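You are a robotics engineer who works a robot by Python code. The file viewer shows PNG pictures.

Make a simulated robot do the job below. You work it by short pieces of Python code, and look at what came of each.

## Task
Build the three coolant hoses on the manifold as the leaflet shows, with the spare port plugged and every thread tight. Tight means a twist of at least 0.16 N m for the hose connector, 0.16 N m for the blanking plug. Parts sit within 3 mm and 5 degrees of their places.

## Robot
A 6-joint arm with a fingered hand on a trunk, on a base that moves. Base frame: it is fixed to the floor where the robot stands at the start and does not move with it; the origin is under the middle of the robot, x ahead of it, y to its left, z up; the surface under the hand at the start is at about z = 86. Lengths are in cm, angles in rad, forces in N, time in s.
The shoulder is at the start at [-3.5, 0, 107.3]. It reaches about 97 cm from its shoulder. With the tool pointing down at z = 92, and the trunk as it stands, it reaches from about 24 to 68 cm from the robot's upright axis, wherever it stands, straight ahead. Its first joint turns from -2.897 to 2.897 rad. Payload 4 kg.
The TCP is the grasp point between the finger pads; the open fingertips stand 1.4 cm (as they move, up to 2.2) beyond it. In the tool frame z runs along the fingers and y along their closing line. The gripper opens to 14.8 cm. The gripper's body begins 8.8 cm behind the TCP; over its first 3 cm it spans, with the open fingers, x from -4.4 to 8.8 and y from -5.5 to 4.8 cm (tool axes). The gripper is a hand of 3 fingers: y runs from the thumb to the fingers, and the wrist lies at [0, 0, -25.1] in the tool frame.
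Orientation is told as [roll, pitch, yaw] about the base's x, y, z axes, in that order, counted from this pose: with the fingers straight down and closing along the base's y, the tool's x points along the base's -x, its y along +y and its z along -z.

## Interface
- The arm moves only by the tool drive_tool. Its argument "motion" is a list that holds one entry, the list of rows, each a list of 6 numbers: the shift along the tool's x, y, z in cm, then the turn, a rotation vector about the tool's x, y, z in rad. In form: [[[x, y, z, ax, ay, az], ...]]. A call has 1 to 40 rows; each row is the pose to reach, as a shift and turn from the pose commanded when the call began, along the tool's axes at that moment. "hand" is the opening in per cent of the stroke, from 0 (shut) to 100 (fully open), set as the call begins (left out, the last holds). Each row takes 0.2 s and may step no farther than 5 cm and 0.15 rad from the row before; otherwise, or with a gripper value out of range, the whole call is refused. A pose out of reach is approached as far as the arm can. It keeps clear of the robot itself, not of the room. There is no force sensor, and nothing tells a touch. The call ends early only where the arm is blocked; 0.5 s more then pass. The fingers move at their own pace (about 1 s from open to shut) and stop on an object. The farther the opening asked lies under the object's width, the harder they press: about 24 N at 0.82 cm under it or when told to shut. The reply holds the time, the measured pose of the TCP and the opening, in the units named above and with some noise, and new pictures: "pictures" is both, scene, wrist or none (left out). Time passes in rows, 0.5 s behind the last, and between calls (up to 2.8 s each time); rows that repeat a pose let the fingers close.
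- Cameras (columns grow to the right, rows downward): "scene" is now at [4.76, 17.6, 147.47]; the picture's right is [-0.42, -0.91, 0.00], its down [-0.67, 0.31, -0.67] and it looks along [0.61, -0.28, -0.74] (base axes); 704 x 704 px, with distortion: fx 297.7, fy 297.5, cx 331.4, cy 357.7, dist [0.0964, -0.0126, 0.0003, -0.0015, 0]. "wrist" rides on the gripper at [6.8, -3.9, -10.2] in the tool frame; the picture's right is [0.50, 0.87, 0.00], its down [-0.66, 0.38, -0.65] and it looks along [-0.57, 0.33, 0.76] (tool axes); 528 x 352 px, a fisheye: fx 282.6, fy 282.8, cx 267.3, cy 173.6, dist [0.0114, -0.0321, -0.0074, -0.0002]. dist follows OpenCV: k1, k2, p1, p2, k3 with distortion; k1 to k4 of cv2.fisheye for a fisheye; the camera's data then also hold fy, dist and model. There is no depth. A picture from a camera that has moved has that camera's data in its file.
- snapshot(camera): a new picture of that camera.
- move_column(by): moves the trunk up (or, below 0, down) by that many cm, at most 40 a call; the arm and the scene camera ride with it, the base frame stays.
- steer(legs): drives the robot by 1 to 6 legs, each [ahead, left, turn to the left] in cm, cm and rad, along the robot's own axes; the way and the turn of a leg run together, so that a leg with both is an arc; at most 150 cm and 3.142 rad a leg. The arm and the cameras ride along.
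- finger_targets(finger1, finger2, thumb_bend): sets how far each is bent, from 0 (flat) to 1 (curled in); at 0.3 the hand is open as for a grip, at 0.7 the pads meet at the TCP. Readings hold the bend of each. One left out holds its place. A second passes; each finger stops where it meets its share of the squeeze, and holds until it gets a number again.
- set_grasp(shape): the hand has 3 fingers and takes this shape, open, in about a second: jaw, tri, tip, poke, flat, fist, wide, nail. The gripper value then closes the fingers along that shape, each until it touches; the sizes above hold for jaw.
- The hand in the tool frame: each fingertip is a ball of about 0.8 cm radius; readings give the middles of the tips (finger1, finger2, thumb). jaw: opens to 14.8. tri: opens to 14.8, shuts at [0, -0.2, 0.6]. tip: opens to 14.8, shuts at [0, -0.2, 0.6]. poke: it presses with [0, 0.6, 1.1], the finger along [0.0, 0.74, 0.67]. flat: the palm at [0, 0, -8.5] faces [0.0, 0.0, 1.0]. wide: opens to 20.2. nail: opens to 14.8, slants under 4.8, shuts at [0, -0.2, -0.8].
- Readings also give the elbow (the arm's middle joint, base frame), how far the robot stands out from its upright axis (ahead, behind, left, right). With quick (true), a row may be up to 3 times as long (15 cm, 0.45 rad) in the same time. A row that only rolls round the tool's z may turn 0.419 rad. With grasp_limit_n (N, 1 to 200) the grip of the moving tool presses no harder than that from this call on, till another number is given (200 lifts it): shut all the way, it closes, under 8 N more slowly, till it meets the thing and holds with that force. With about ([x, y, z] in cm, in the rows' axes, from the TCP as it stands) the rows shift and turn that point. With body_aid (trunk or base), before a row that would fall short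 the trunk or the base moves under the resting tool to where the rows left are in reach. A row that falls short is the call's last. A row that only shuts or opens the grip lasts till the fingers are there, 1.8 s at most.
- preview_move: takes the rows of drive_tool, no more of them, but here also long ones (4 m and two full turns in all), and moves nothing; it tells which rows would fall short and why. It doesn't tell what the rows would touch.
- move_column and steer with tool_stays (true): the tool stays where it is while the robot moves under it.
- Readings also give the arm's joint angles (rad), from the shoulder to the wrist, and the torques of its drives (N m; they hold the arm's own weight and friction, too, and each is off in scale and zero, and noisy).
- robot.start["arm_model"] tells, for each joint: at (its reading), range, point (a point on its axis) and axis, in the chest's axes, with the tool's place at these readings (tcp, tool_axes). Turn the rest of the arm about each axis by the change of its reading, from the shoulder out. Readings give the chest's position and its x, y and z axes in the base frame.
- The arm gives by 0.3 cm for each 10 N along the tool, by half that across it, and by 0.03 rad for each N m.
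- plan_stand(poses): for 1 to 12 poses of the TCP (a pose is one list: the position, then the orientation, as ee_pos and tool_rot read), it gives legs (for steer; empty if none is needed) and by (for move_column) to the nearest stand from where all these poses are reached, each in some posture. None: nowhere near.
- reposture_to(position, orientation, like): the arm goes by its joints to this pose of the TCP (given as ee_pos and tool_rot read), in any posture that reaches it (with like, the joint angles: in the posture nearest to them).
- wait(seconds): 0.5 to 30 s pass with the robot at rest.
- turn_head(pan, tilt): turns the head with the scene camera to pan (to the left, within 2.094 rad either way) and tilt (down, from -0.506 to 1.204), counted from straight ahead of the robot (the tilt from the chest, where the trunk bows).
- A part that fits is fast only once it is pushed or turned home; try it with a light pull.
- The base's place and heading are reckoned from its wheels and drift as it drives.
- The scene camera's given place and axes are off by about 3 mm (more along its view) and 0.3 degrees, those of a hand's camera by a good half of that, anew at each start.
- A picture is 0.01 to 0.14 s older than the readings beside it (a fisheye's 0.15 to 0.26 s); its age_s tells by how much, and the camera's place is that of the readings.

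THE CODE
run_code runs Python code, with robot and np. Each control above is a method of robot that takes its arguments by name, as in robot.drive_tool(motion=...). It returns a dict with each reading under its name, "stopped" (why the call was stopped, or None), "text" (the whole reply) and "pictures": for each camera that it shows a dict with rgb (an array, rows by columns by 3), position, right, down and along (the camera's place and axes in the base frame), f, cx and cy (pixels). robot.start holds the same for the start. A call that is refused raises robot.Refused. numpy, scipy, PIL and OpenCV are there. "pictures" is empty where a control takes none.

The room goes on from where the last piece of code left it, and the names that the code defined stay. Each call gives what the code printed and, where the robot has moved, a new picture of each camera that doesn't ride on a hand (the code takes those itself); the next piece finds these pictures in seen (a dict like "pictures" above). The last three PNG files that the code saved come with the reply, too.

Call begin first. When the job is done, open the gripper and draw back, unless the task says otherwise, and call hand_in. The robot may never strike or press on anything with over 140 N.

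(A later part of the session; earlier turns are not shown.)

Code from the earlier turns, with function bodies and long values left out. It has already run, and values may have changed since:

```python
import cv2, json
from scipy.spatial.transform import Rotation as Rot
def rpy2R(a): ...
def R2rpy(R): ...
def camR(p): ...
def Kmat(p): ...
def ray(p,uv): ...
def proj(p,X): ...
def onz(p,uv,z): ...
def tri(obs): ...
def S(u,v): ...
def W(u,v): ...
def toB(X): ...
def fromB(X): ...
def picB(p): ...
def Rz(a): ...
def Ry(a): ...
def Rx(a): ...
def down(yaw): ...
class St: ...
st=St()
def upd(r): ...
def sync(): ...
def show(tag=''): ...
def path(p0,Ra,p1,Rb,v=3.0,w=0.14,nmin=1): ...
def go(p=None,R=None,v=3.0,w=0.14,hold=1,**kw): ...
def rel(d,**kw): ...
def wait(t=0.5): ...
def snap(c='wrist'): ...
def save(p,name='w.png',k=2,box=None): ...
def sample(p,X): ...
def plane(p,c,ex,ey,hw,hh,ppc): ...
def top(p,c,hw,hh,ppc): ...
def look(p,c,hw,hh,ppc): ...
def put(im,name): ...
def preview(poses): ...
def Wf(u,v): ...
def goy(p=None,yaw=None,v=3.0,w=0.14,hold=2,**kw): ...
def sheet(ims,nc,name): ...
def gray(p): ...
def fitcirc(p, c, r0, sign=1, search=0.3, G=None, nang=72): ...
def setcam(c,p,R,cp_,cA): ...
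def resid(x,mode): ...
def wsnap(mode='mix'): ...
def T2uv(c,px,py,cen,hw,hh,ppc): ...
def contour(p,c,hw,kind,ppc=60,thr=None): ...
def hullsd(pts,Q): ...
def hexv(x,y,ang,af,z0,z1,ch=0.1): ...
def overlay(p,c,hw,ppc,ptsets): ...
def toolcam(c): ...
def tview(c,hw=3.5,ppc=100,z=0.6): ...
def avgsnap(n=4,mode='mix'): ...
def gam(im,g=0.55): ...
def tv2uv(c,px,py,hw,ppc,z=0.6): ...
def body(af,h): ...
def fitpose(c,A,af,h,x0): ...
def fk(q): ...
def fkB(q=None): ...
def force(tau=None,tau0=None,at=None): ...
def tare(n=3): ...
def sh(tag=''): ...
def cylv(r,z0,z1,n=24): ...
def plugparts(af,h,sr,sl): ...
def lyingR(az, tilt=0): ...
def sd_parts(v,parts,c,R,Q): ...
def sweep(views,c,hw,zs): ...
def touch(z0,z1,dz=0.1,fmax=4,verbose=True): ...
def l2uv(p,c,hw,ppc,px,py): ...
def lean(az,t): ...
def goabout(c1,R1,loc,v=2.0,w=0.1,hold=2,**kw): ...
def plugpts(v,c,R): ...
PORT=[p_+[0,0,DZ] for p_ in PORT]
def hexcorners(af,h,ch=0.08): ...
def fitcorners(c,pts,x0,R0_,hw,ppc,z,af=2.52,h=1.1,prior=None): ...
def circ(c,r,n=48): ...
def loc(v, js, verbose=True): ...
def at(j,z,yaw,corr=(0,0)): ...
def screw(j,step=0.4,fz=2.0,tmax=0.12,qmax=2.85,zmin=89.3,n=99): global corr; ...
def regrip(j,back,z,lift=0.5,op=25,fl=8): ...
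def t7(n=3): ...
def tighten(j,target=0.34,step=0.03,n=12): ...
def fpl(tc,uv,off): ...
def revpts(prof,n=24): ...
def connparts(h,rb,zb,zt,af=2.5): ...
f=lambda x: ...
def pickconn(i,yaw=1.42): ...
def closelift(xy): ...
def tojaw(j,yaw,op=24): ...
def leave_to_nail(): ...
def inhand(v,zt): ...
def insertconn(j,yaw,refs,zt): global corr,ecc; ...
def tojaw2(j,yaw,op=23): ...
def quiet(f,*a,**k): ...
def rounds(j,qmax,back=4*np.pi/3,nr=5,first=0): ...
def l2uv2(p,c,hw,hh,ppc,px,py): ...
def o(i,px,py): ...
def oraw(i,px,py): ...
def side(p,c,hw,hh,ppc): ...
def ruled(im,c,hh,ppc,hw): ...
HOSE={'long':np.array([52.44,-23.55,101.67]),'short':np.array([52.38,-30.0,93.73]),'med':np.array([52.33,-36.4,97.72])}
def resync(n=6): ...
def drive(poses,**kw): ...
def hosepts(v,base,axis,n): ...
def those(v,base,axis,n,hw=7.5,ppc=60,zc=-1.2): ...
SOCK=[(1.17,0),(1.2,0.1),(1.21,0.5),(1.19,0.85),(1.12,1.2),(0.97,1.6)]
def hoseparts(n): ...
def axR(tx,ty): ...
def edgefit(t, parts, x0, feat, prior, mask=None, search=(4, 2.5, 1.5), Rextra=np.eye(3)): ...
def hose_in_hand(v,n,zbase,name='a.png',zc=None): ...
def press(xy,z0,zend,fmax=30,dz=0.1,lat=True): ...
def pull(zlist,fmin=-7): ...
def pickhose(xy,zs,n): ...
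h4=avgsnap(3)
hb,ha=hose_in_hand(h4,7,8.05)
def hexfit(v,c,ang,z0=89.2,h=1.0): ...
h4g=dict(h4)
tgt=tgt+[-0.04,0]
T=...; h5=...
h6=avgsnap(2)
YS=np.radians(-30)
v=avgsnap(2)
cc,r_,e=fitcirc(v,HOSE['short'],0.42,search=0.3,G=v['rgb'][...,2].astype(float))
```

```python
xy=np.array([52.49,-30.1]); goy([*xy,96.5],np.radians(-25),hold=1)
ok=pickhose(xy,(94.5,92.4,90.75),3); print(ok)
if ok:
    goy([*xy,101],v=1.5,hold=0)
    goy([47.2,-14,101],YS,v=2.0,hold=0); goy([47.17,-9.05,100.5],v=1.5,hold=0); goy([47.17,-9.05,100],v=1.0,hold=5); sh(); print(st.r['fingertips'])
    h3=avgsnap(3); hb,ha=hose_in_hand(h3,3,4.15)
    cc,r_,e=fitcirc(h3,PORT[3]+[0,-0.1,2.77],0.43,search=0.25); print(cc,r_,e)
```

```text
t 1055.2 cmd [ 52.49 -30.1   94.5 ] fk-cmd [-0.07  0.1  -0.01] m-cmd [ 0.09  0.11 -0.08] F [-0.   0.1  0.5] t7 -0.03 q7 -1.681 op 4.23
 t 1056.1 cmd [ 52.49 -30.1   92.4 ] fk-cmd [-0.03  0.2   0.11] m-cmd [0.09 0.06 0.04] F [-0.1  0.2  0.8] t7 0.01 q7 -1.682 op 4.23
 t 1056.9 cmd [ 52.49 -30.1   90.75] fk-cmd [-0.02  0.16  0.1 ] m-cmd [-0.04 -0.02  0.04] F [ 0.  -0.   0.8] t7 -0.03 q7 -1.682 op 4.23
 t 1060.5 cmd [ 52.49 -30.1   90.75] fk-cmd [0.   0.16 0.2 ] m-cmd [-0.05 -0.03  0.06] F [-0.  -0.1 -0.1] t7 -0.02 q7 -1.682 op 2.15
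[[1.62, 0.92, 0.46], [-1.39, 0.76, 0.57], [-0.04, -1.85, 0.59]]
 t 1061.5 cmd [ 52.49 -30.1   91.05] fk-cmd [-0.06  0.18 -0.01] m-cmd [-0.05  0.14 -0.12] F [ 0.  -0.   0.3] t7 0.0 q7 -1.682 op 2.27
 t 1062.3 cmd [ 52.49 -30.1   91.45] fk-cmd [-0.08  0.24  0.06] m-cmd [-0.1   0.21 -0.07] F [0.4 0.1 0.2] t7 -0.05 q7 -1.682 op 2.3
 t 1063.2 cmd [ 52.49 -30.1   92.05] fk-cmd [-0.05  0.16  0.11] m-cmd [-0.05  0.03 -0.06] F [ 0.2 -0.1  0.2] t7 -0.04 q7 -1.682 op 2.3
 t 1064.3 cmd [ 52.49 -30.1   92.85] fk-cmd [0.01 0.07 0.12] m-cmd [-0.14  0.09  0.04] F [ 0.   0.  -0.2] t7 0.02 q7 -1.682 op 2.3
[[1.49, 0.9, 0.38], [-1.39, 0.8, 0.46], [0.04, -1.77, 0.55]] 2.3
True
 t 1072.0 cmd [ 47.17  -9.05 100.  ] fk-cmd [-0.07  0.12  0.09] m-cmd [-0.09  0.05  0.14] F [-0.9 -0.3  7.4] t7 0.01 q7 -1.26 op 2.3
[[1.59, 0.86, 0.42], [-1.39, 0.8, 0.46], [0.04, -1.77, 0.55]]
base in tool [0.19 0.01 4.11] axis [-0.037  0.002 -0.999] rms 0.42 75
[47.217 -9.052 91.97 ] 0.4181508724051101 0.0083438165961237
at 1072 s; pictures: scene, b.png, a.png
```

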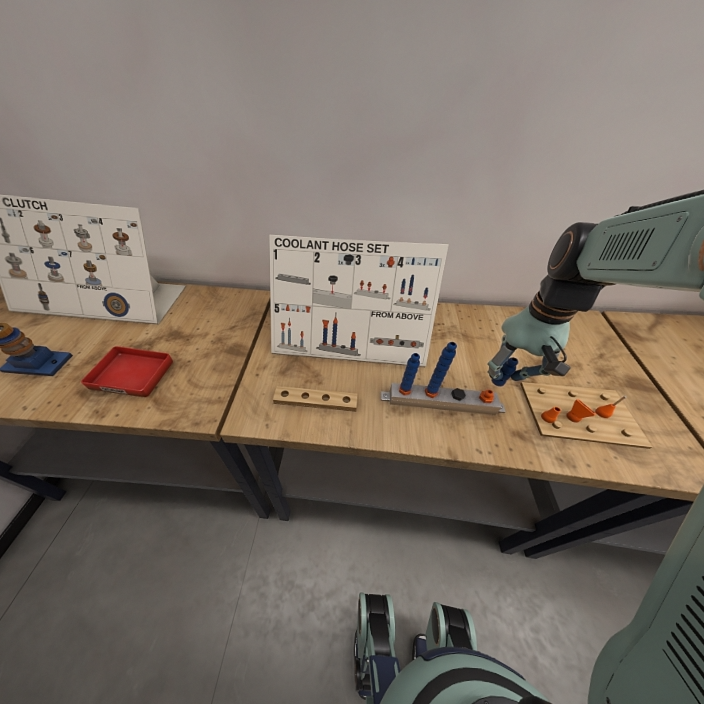

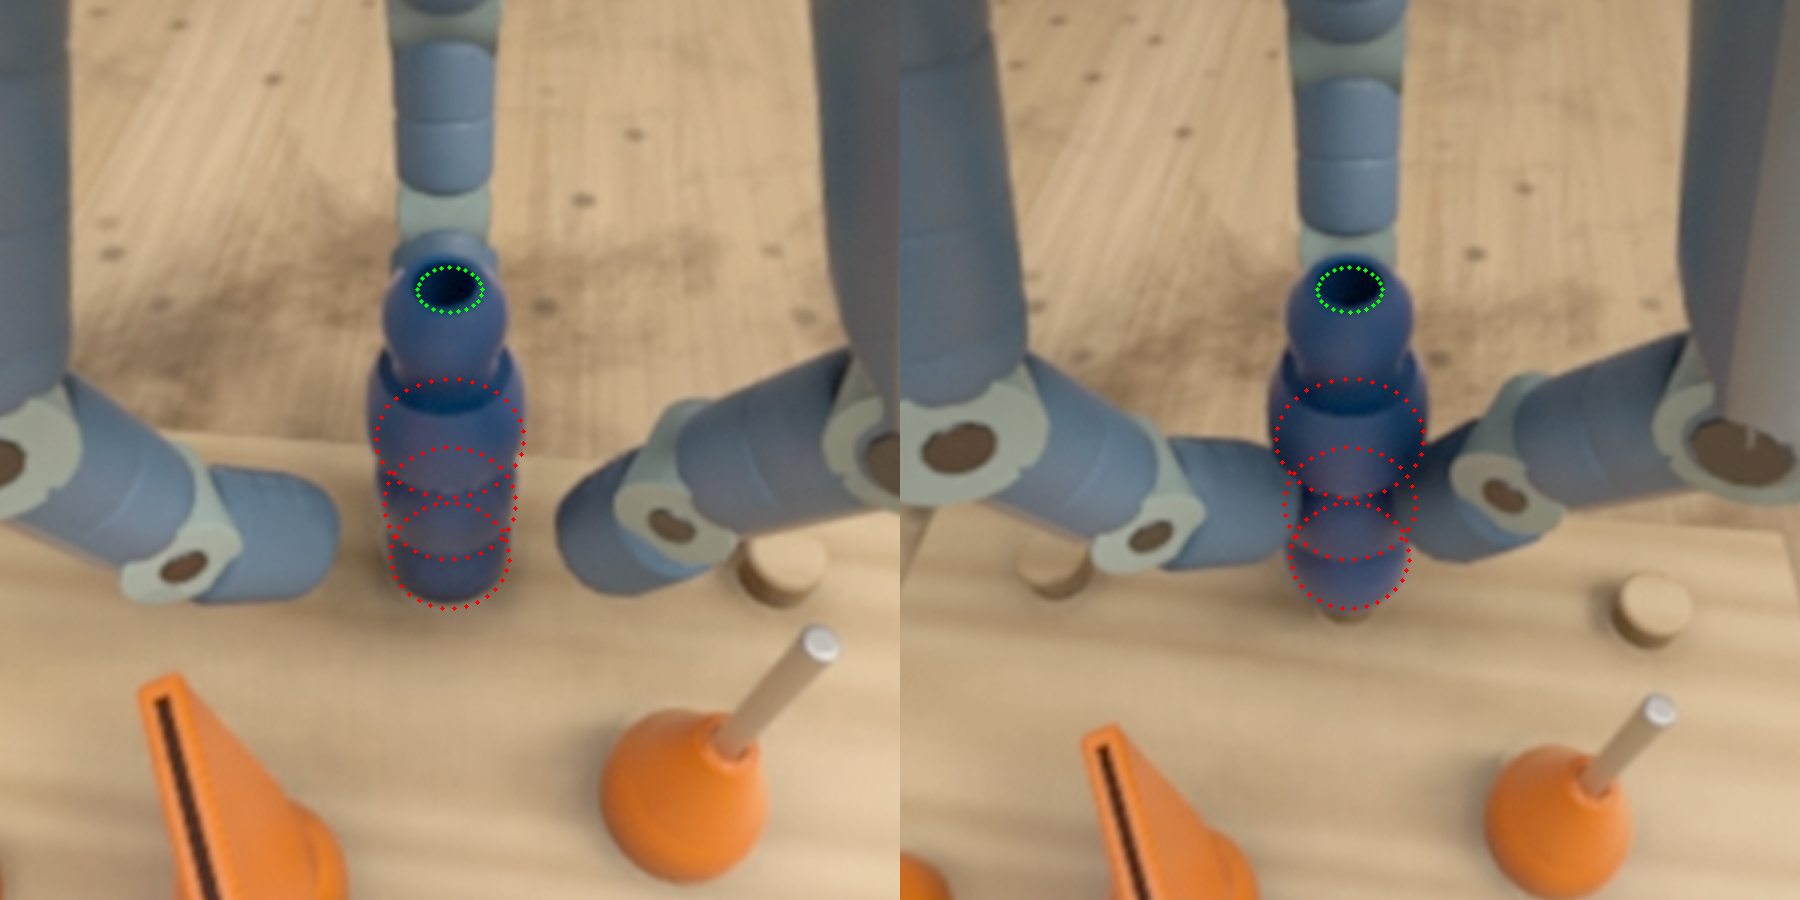

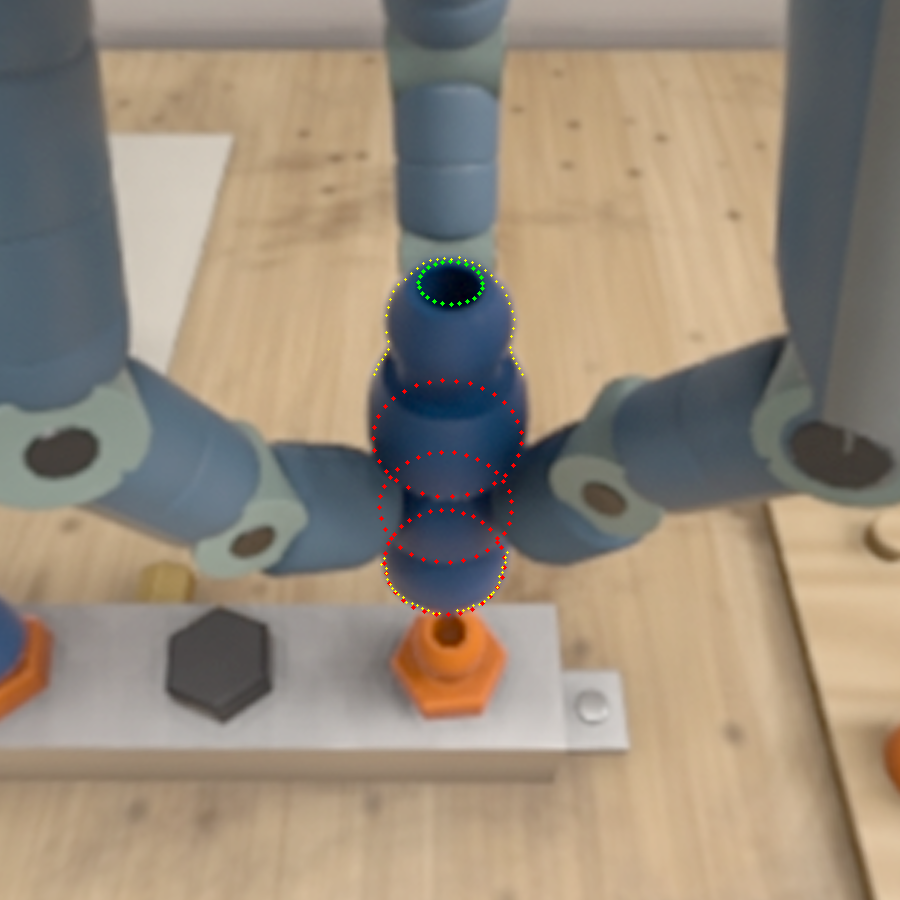

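```python
def upright(ax,frac=0.75):
    a=st.cR@ax; rv=np.cross(a,[0,0,1]); return Rot.from_rotvec(rv*frac).as_matrix()@st.cR
Ru=upright(ha); tgt=np.array([47.19,-9.05])-(Ru@hb)[:2]
go([*tgt,96.8],Ru,v=0.6,hold=0); go([*tgt,96.4],v=0.2,hold=3); tare(3); sh()
go([*tgt,96.0],v=0.2,hold=0)
T=press(tgt,96.0,94.6,fmax=10)
if T[-1][1]<95.4:
    T=press(st.cp[:2],st.cp[2],93.4,fmax=27,dz=0.2)
    zz=T[0][1]-0.05
    h5=avgsnap(2)
    go([*tgt,zz-0.8],v=0.2,hold=0); pull(zz+np.array([-0.4,-0.15,0,0.1,0.2,0.3,0.4,0.5]))
wait(0.5); h6=avgsnap(2); hose_in_hand(h6,3,4.1)
sheet([gam(tview(k,3,130,z=4),0.7) for k in(h5,h6)],2,'b.png')
```

```text
t 1075.6 cmd [47.25 -9.11 96.4 ] fk-cmd [-0.01  0.05  0.22] m-cmd [-0.09  0.13  0.17] F [-0.1  0.1  0.2] t7 0.0 q7 -1.251 op 2.33
z 95.90 fkz 95.92 mz 95.79 dxy [-0.09  0.14] F [-0.1 -0.1  0.8] op 2.33 tipz [0.49, 0.46, 0.42]
z 95.80 fkz 95.81 mz 95.79 dxy [-0.01  0.12] F [-0.2 -0.1  0.5] op 2.33 tipz [0.49, 0.46, 0.42]
z 95.70 fkz 95.82 mz 95.79 dxy [-0.01  0.12] F [-0.1  0.1  0.2] op 2.33 tipz [0.49, 0.46, 0.42]
z 95.60 fkz 95.76 mz 95.66 dxy [-0.05  0.12] F [ 0.1 -0.   0.3] op 2.33 tipz [0.49, 0.46, 0.42]
z 95.50 fkz 95.60 mz 95.43 dxy [-0.08  0.12] F [ 0.3  0.1 -0. ] op 2.33 tipz [0.49, 0.46, 0.42]
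z 95.40 fkz 95.55 mz 95.39 dxy [-0.05  0.11] F [-0.2  0.3  0.7] op 2.33 tipz [0.49, 0.46, 0.42]
z 95.30 fkz 95.38 mz 95.33 dxy [-0.08  0.11] F [-0.1  0.4  0.5] op 2.31 tipz [0.49, 0.46, 0.42]
z 95.20 fkz 95.25 mz 95.24 dxy [-0.1   0.11] F [-0.1  0.2  0.7] op 2.31 tipz [0.49, 0.46, 0.42]
z 95.10 fkz 95.15 mz 95.14 dxy [-0.03  0.09] F [0.  0.3 0.2] op 2.32 tipz [0.49, 0.46, 0.42]
z 95.00 fkz 95.04 mz 94.97 dxy [-0.1  0.1] F [-0.1  0.4  0.3] op 2.32 tipz [0.49, 0.46, 0.42]
z 94.90 fkz 94.99 mz 94.83 dxy [-0.09  0.1 ] F [-0.   0.3  0.5] op 2.32 tipz [0.49, 0.46, 0.42]
z 94.80 fkz 94.89 mz 94.79 dxy [-0.06  0.08] F [ 0.6 -0.1  1.3] op 2.32 tipz [0.43, 0.46, 0.42]
z 94.70 fkz 94.90 mz 94.80 dxy [-0.06  0.09] F [-0.   0.2  6.7] op 2.36 tipz [0.46, 0.46, 0.38]
z 94.60 fkz 94.90 mz 94.79 dxy [-0.05  0.12] F [ 0.3 -0.7  5. ] op 2.37 tipz [0.46, 0.52, 0.38]
z 94.50 fkz 94.91 mz 94.78 dxy [-0.02  0.12] F [ 0.2 -0.2  7.1] op 2.38 tipz [0.46, 0.52, 0.46]
z 94.30 fkz 94.82 mz 94.75 dxy [0.01 0.11] F [ 0.6 -0.  10.8] op 2.39 tipz [0.46, 0.52, 0.46]
z 94.10 fkz 94.80 mz 94.73 dxy [0.02 0.1 ] F [-1.9 -0.2 13.9] op 2.44 tipz [0.46, 0.52, 0.46]
z 93.90 fkz 94.75 mz 94.61 dxy [0.05 0.1 ] F [-2.3 -0.6 19.7] op 2.45 tipz [0.46, 0.52, 0.46]
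z 93.70 fkz 94.76 mz 94.57 dxy [0.11 0.05] F [-0.7  0.  22.5] op 2.49 tipz [0.46, 0.52, 0.4]
z 93.50 fkz 94.71 mz 94.67 dxy [0.1  0.05] F [-1.6  0.3 29.4] op 2.54 tipz [0.46, 0.45, 0.4]
z 94.37 fkz 94.80 mz 94.71 dxy [-0.06  0.08] F [-0.3  0.2  8.7] op 2.52
z 94.62 fkz 94.95 mz 94.84 dxy [0.03 0.07] F [0.3 0.3 3.6] op 2.42
z 94.77 fkz 94.94 mz 94.89 dxy [-0.    0.18] F [0.7 0.  1. ] op 2.34
z 94.87 fkz 94.92 mz 94.89 dxy [-0.13  0.1 ] F [2.5 0.3 0.6] op 2.31
z 94.97 fkz 94.87 mz 94.89 dxy [-0.11  0.1 ] F [ 0.7  0.1 -1.2] op 2.35
z 95.07 fkz 95.03 mz 94.85 dxy [-0.05  0.09] F [-0.1  0.3 -4.7] op 2.35
z 95.17 fkz 95.02 mz 94.86 dxy [-0.05  0.09] F [-0.6  0.3 -8. ] op 2.35
base in tool [ 0.22 -0.05  4.05] axis [-0.039  0.021 -0.999] rms 0.49 63
at 1094 s; pictures: scene, a.png, b.png
```

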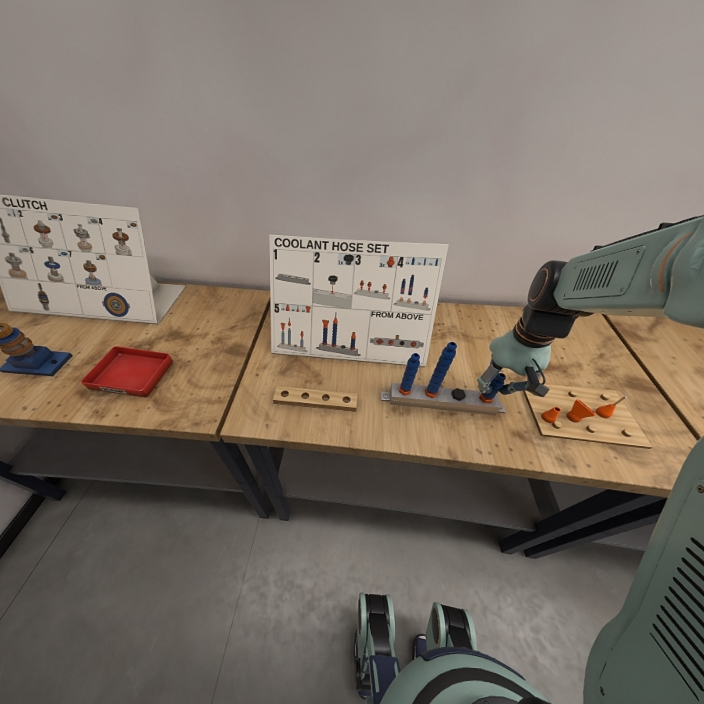

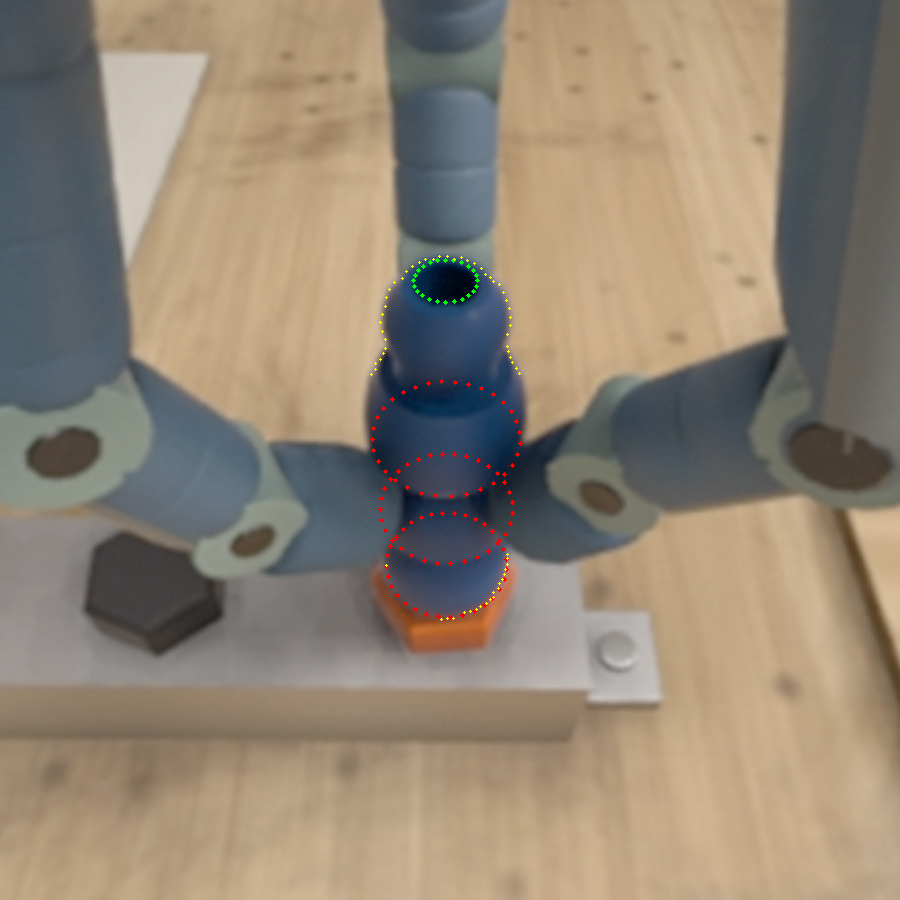

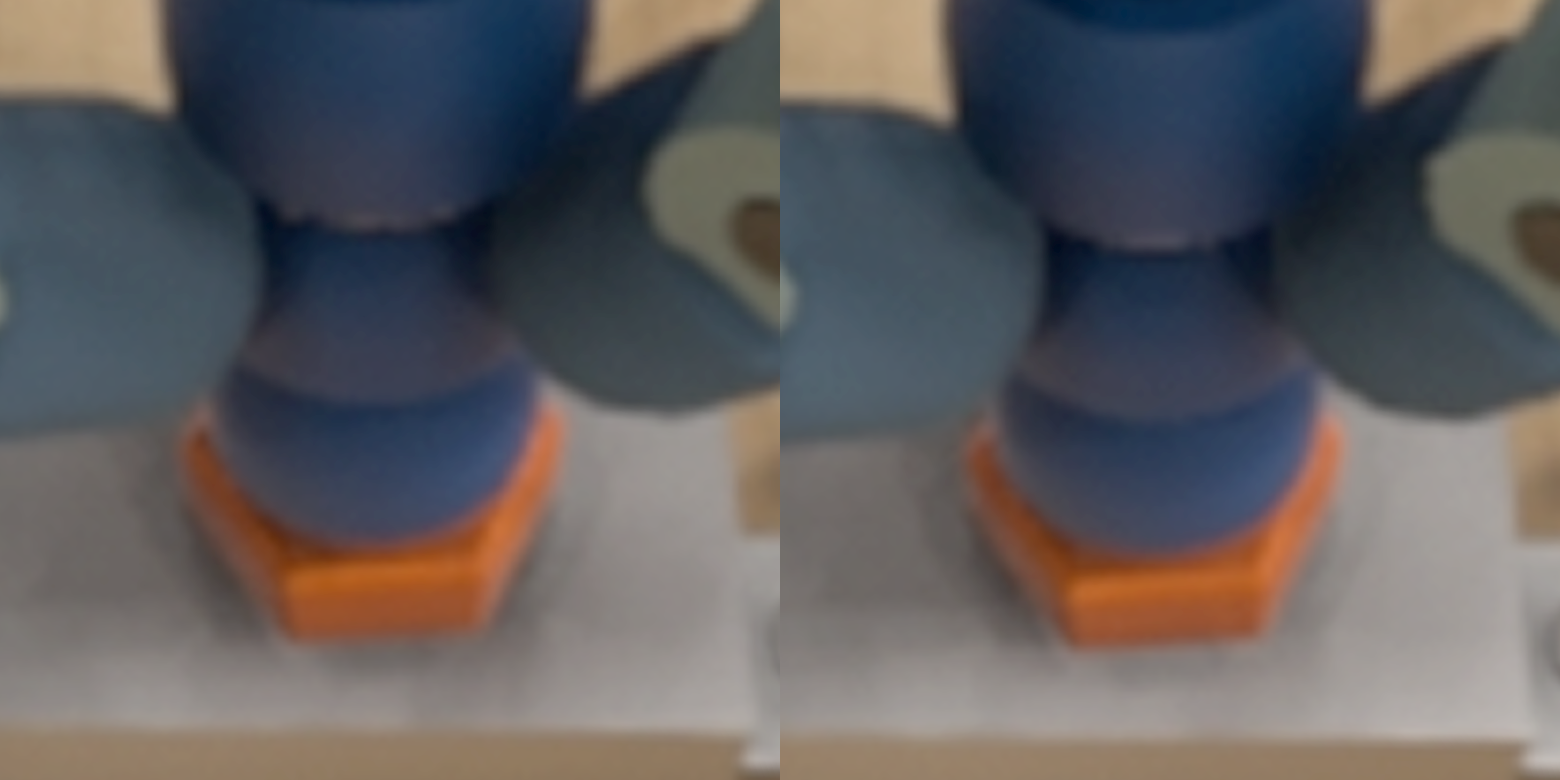

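```python
go([*st.cp[:2],94.85],hold=1); go(hand=28,hold=4); sh()
go([*st.cp[:2],102],v=1.2,hold=0); goy([40,-10,104],YS,hold=0); goy([34,-5,104],YS,hold=0,hand=100)
Rs=Ry(-0.35)@down(YS)
print(preview([(np.array([35,0,100.]),Rs),(np.array([35,0,93.]),Rs)]))
```

```text
t 1095.9 cmd [47.25 -9.11 94.85] fk-cmd [-0.03  0.08  0.09] m-cmd [-0.06  0.14 -0.02] F [0.2 0.1 0.1] t7 -0.02 q7 -1.25 op 4.25
every row is in reach
fingertips at the last pose, as now bent (base frame): [[38.4, -9.9, 91.0], [51.8, -11.8, 95.3], [44.0, -22.8, 91.1]]
at 1100 s; pictures: scene
```

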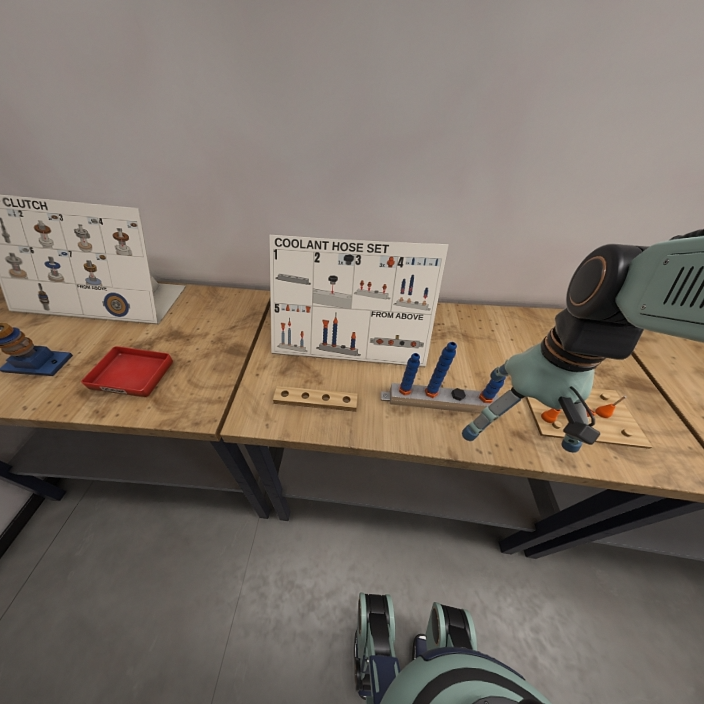

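```python
go([35,-2,100],Rs,v=1.5,hold=0); go([35,-2,93],Rs,v=1.5,hold=6); sh(); sv=avgsnap(4)
ims=[]
for j in (0,1,3):
    c=[PORT[j][0]+0.03,PORT[j][1]-0.1,97]; ims.append(ruled(gam(side(sv,c,2.5,9.5,60),0.7),c,9.5,60,2.5))
sheet(ims,3,'a.png')
ims=[]
for j in (0,1,2,3):
    c=[PORT[j][0]+0.03,PORT[j][1]-0.1,91]; ims.append(ruled(gam(side(sv,c,2.2,3,100),0.7),c,3,100,2.2))
sheet(ims,4,'b.png')
```

```text
t 1103.1 cmd [35. -2. 93.] fk-cmd [-0.19  0.1   0.13] m-cmd [-0.15  0.12  0.03] F [-10.7  -0.3  24.8] t7 -0.02 q7 -1.3 op 14.7
at 1103 s; pictures: scene, a.png, b.png
```

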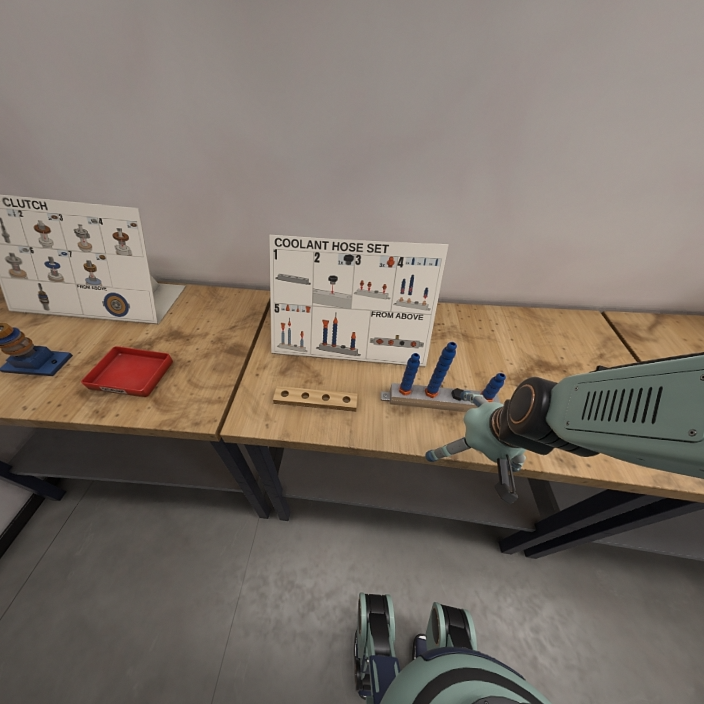

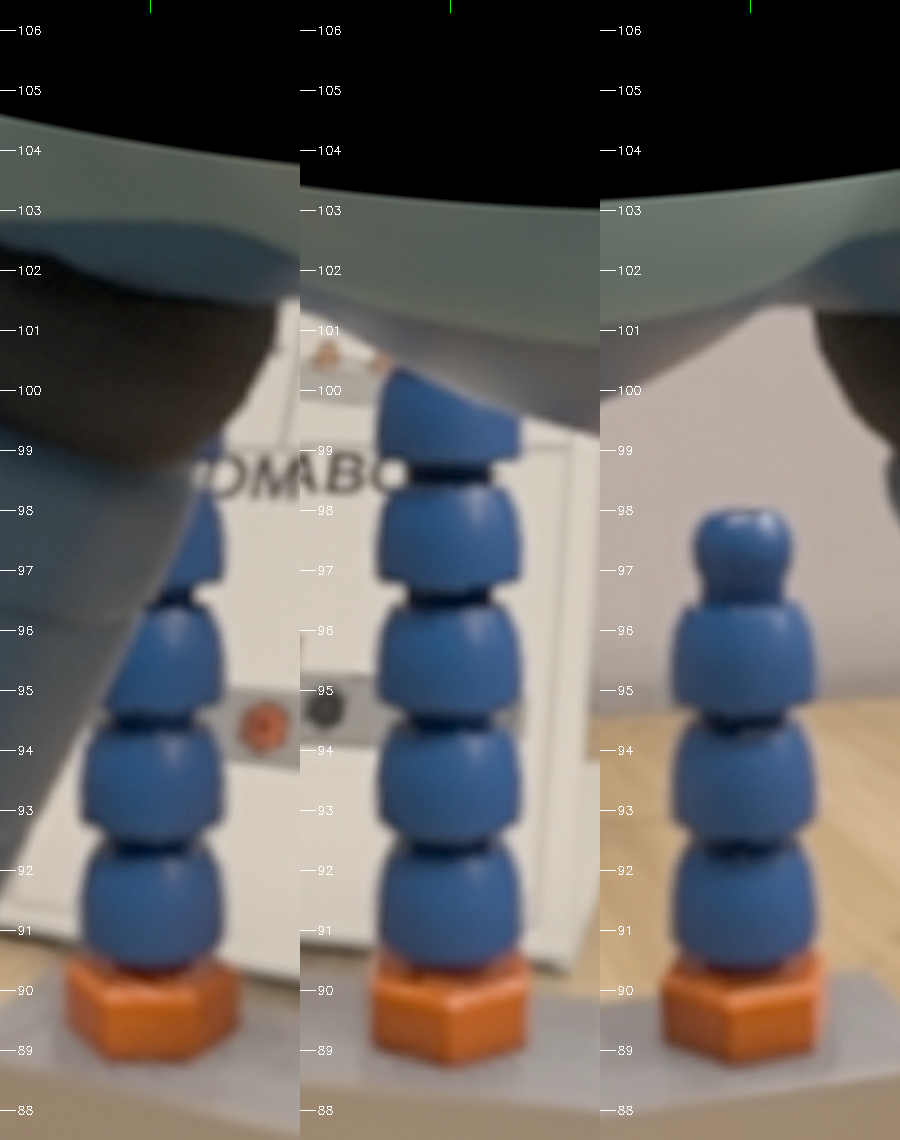

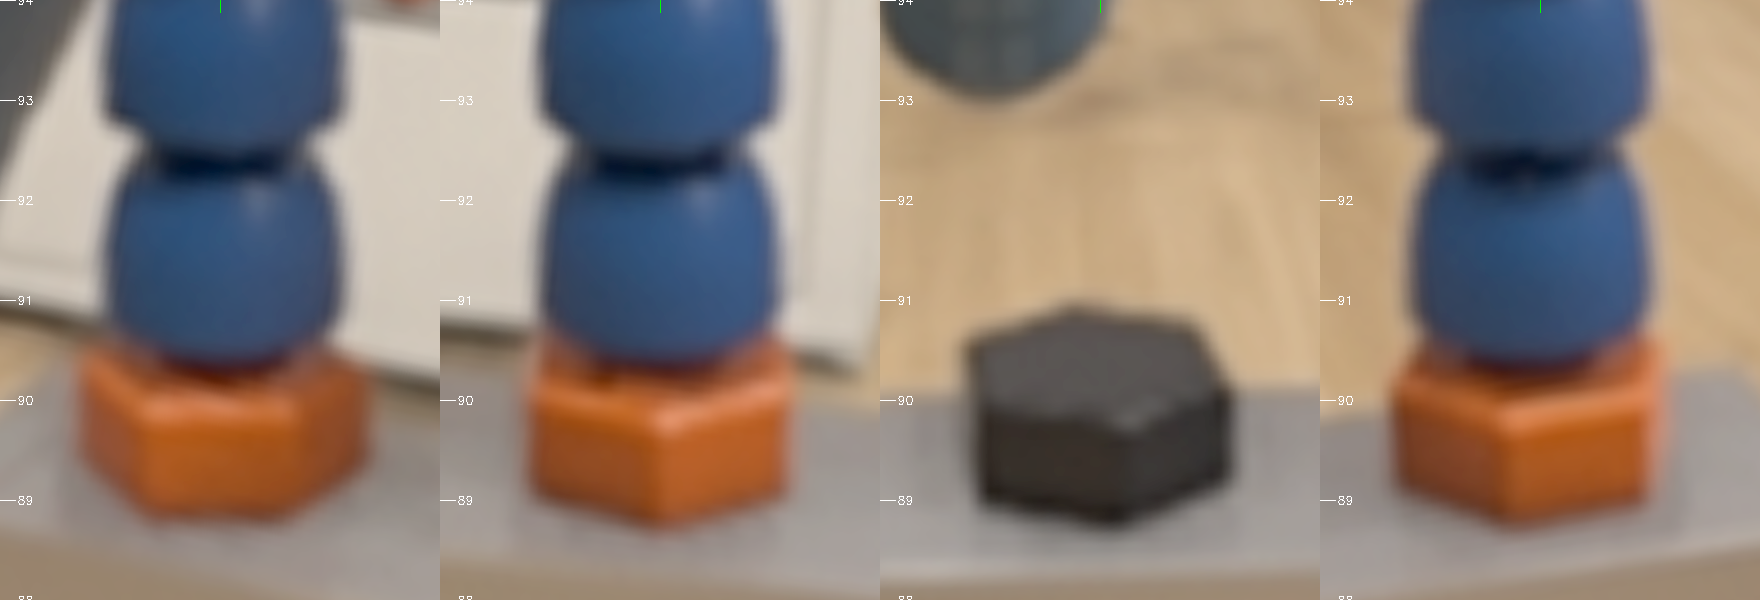

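```python
go([34,-5,103],Rs,v=2,hold=0); go([36,-14,104],down(YS),hold=0); st.yaw=YS
goy([44,-25,103],YS,hold=0)
upd(robot.set_grasp(shape='nail'))
goy([45.96,-27.85,98],YS,hand=31,hold=5); sh(); f1=avgsnap(3)
YF=np.radians(35)
goy([45.96,-27.85,94],YF,v=1.0,hold=5); sh(); f2=avgsnap(3); print(st.r['fingertips'])
sheet([top(k,[45.96,-27.85,91.25],3.5,3.5,120) for k in(f1,f2)],2,'a.png'); save(f2,'w.png')
```

```text
t 1110.3 cmd [ 45.96 -27.85  98.  ] fk-cmd [-0.13  0.02  0.03] m-cmd [ 0.06  0.05 -0.06] F [ 0.3  0.1 -2.7] t7 -0.01 q7 -1.639 op 4.78
 t 1113.2 cmd [ 45.96 -27.85  94.  ] fk-cmd [ 0.01 -0.    0.15] m-cmd [ 0.   -0.02 -0.11] F [ 0.5  0.3 -3.7] t7 -0.03 q7 -2.784 op 4.73
[[2.65, 1.48, -0.76], [-2.68, 1.51, -0.77], [0.03, -3.12, -0.76]]
at 1113 s; pictures: scene, a.png, w.png
```

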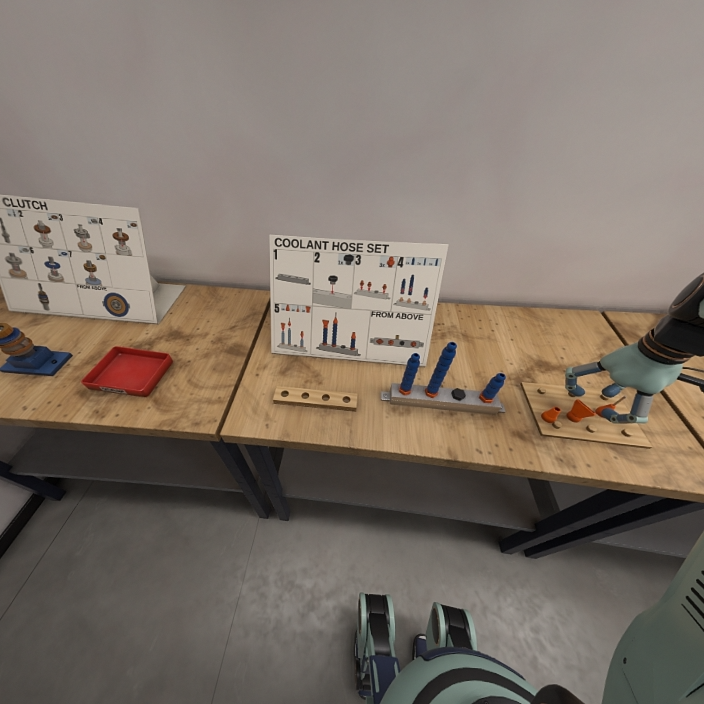

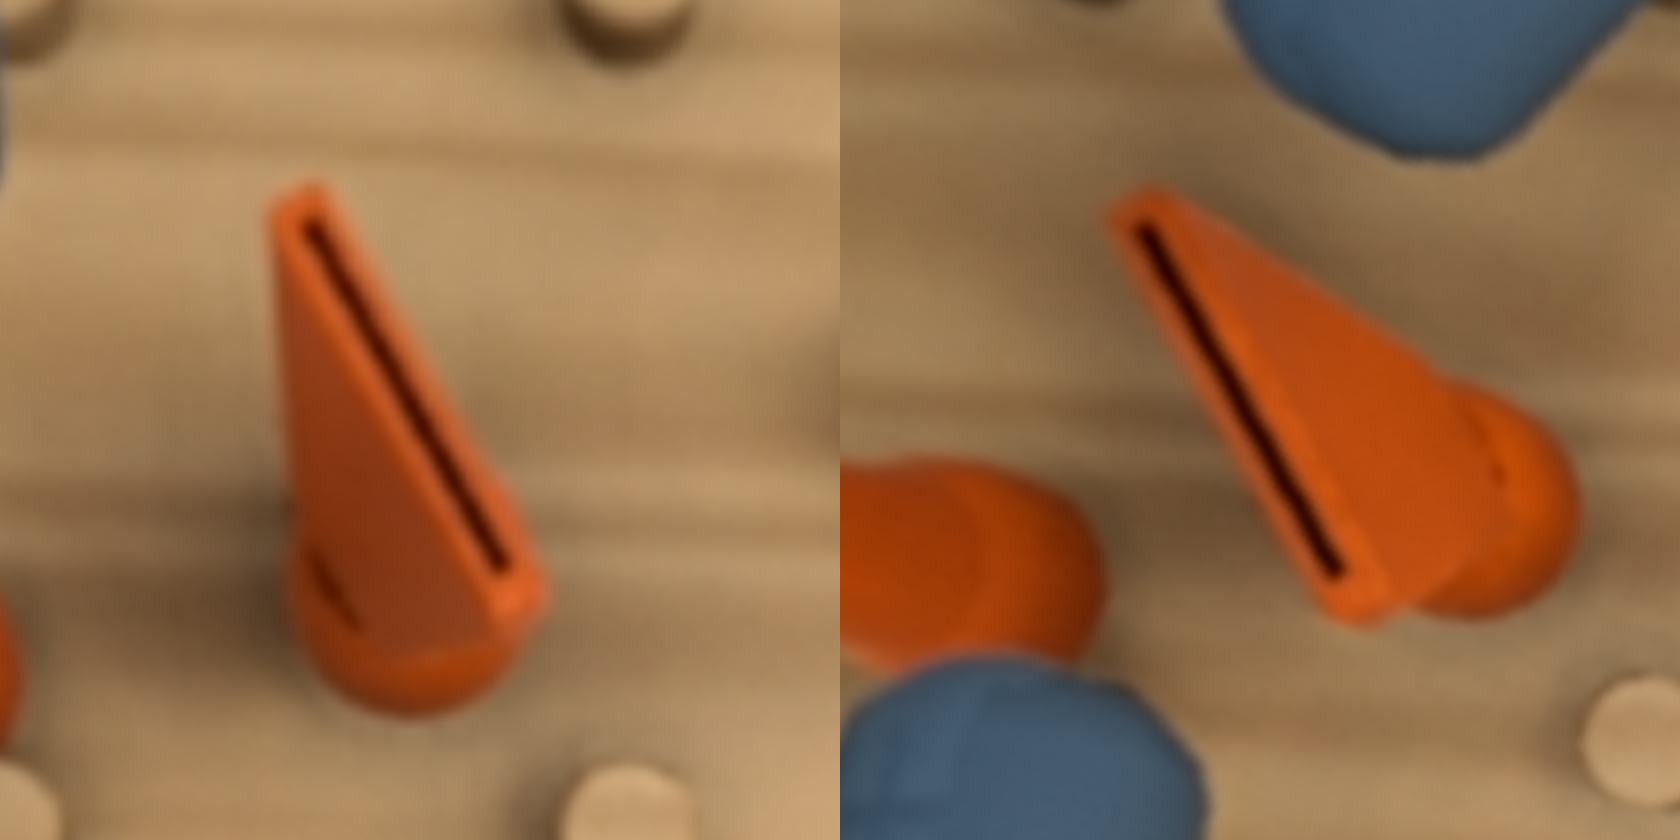

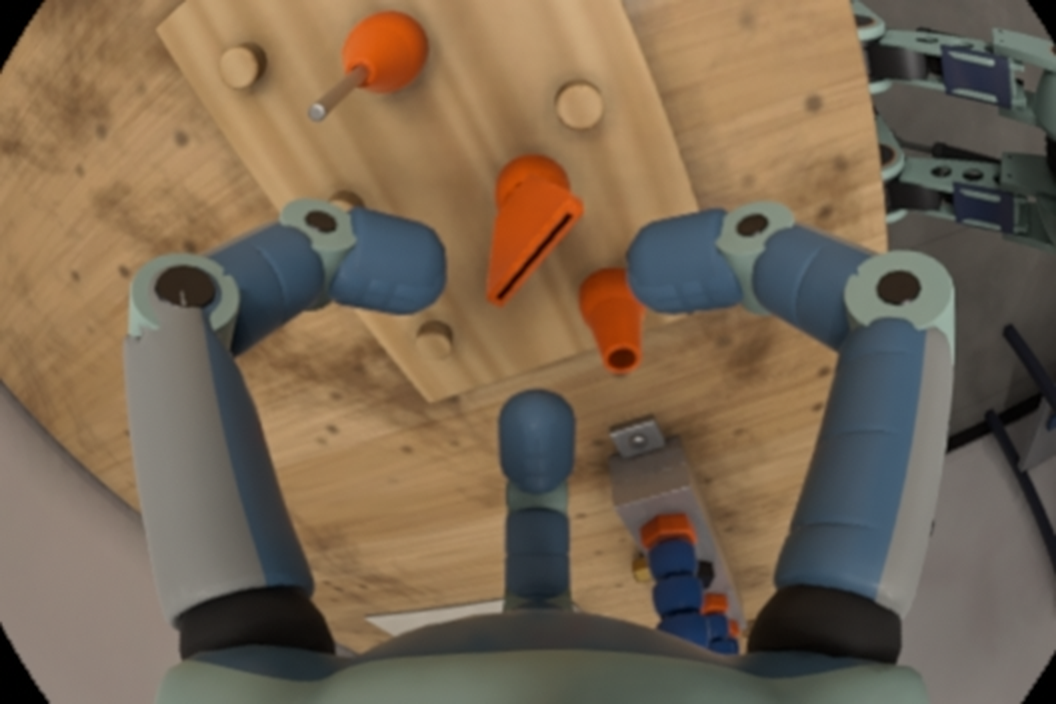

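```python
xy=np.array([46.10,-27.73]); tare(2)
for z in (92,90.5,89.0):
    goy([*xy,z],v=0.5,hold=1); sh()
goy(hand=25,hold=3); goy([*xy,87.6],v=0.4,hold=1); sh()
o_=touch(87.1,86.2,fmax=2.5); zc=o_[-1][0]+o_[-1][1]*0.03; print('contact z',zc)
goy([*xy,zc+0.15],hold=3); sh(); n0=avgsnap(2)
put(gam(tview(n0,6,75,z=-1.0),0.8),'a.png')
```

```text
t 1115.1 cmd [ 46.1  -27.73  92.  ] fk-cmd [ 0.12 -0.05  0.11] m-cmd [0.12 0.06 0.  ] F [-0.3  0.1  0.7] t7 -0.03 q7 -2.78 op 4.73
 t 1116.0 cmd [ 46.1  -27.73  90.5 ] fk-cmd [0.08 0.07 0.05] m-cmd [0.12 0.03 0.06] F [-0.  -0.2 -0.1] t7 -0.02 q7 -2.782 op 4.73
 t 1117.2 cmd [ 46.1  -27.73  89.  ] fk-cmd [-0.03  0.09  0.17] m-cmd [0.02 0.15 0.09] F [ 0.4 -0.1 -0.9] t7 0.01 q7 -2.784 op 4.73
 t 1119.4 cmd [ 46.1  -27.73  87.6 ] fk-cmd [-0.13  0.1   0.12] m-cmd [-0.08  0.02  0.01] F [ 0.  -0.1 -0.6] t7 -0.05 q7 -2.787 op 3.67
   87.0 [ 0.1  0.2 -0.7] 87.09 87.02
   86.9 [ 0.  -0.  -0.4] 87.08 87.02
   86.8 [ 0.1  0.2 -0.1] 86.98 86.83
   86.7 [-0.3  0.3  2.2] 86.82 86.79
   86.6 [-0.1 -1.6  3.5] 86.87 86.69
contact z 86.70618780324325
 t 1125.3 cmd [ 46.1  -27.73  86.86] fk-cmd [-0.04  0.11  0.12] m-cmd [-0.08  0.04 -0.02] F [ 0.1  0.1 -0.9] t7 0.02 q7 -2.787 op 3.74
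at 1125 s; pictures: scene, a.png
```

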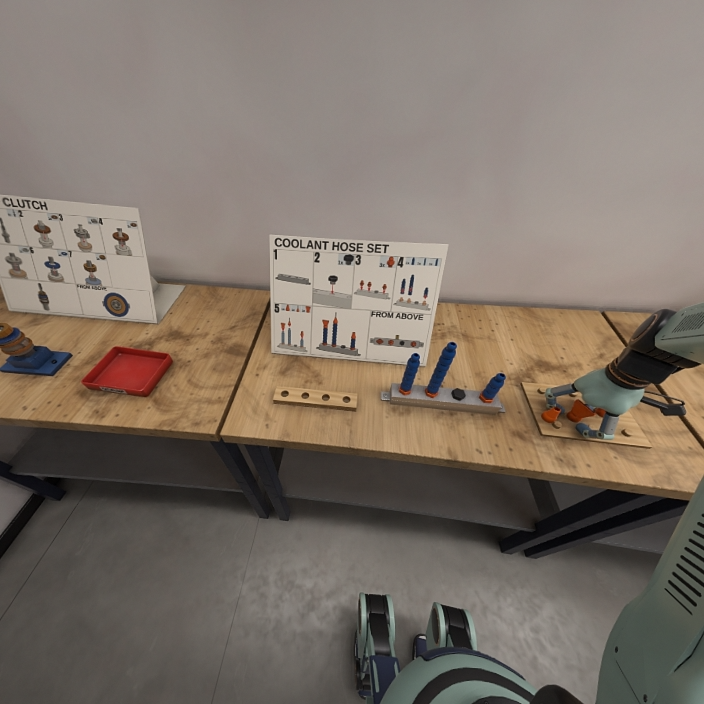

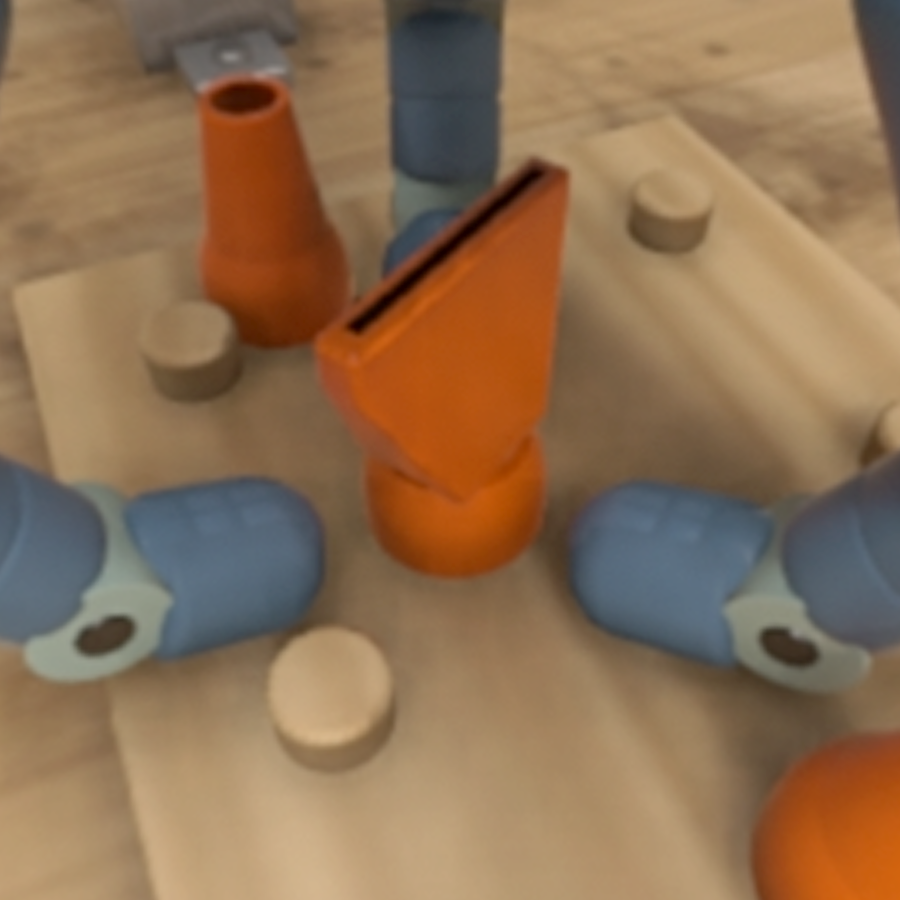

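```python
v=avgsnap(2); put(cv2.resize(gam(v['rgb'],0.7),None,fx=2,fy=2,interpolation=cv2.INTER_CUBIC),'a.png')
```

```text
at 1125 s; pictures: a.png
```

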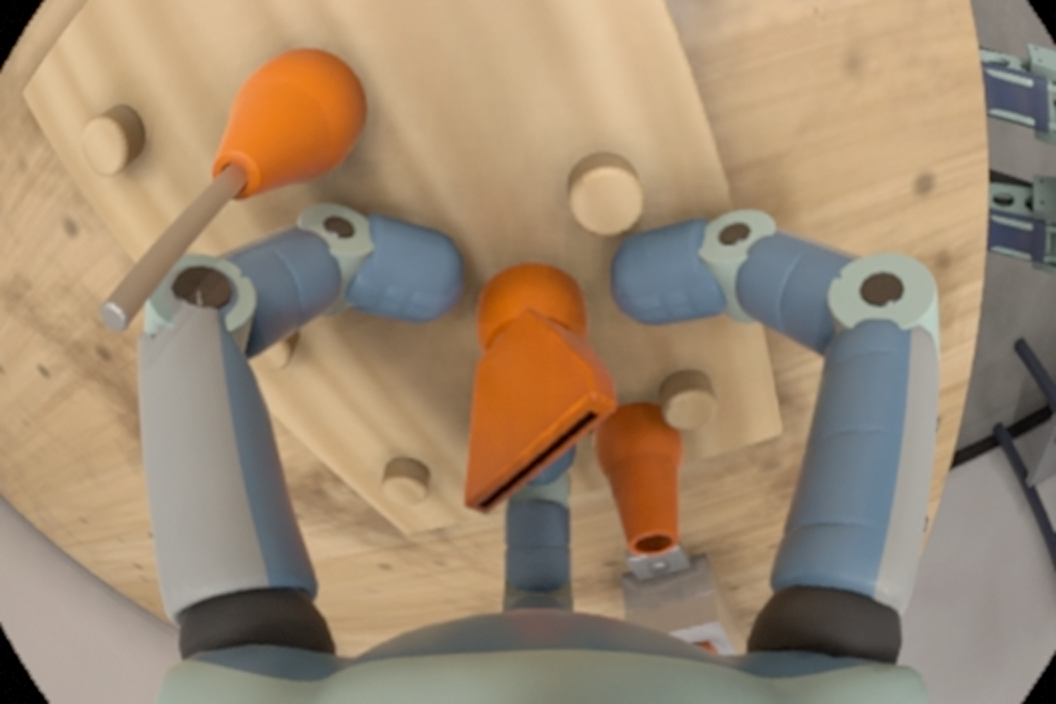

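```python
print(SOCK)
tare(2)
r=goy(hand=0,grasp_limit_n=6,hold=10); sh(); print(r['fingertips'])
r=goy(hold=4); sh(); print(r['fingertips'])
n1=avgsnap(2); put(cv2.resize(gam(n1['rgb'],0.7),None,fx=2,fy=2,interpolation=cv2.INTER_CUBIC),'a.png')
```

```text
[(1.17, 0), (1.2, 0.1), (1.21, 0.5), (1.19, 0.85), (1.12, 1.2), (0.97, 1.6)]
 t 1129.0 cmd [ 46.1  -27.73  86.86] fk-cmd [-0.04  0.11  0.12] m-cmd [-0.08  0.04 -0.02] F [-0.2 -0.   0.4] t7 0.0 q7 -2.787 op 2.31
[[1.71, 0.92, -0.87], [-1.64, 0.86, -0.91], [0.01, -1.91, -0.89]]
 t 1130.1 cmd [ 46.1  -27.73  86.86] fk-cmd [-0.04  0.11  0.12] m-cmd [-0.08  0.04 -0.02] F [-0.1 -0.1  0.2] t7 0.05 q7 -2.787 op 2.22
[[1.64, 0.8, -1.02], [-1.64, 0.86, -0.91], [-0.09, -2.05, -0.77]]
at 1130 s; pictures: scene, a.png
```

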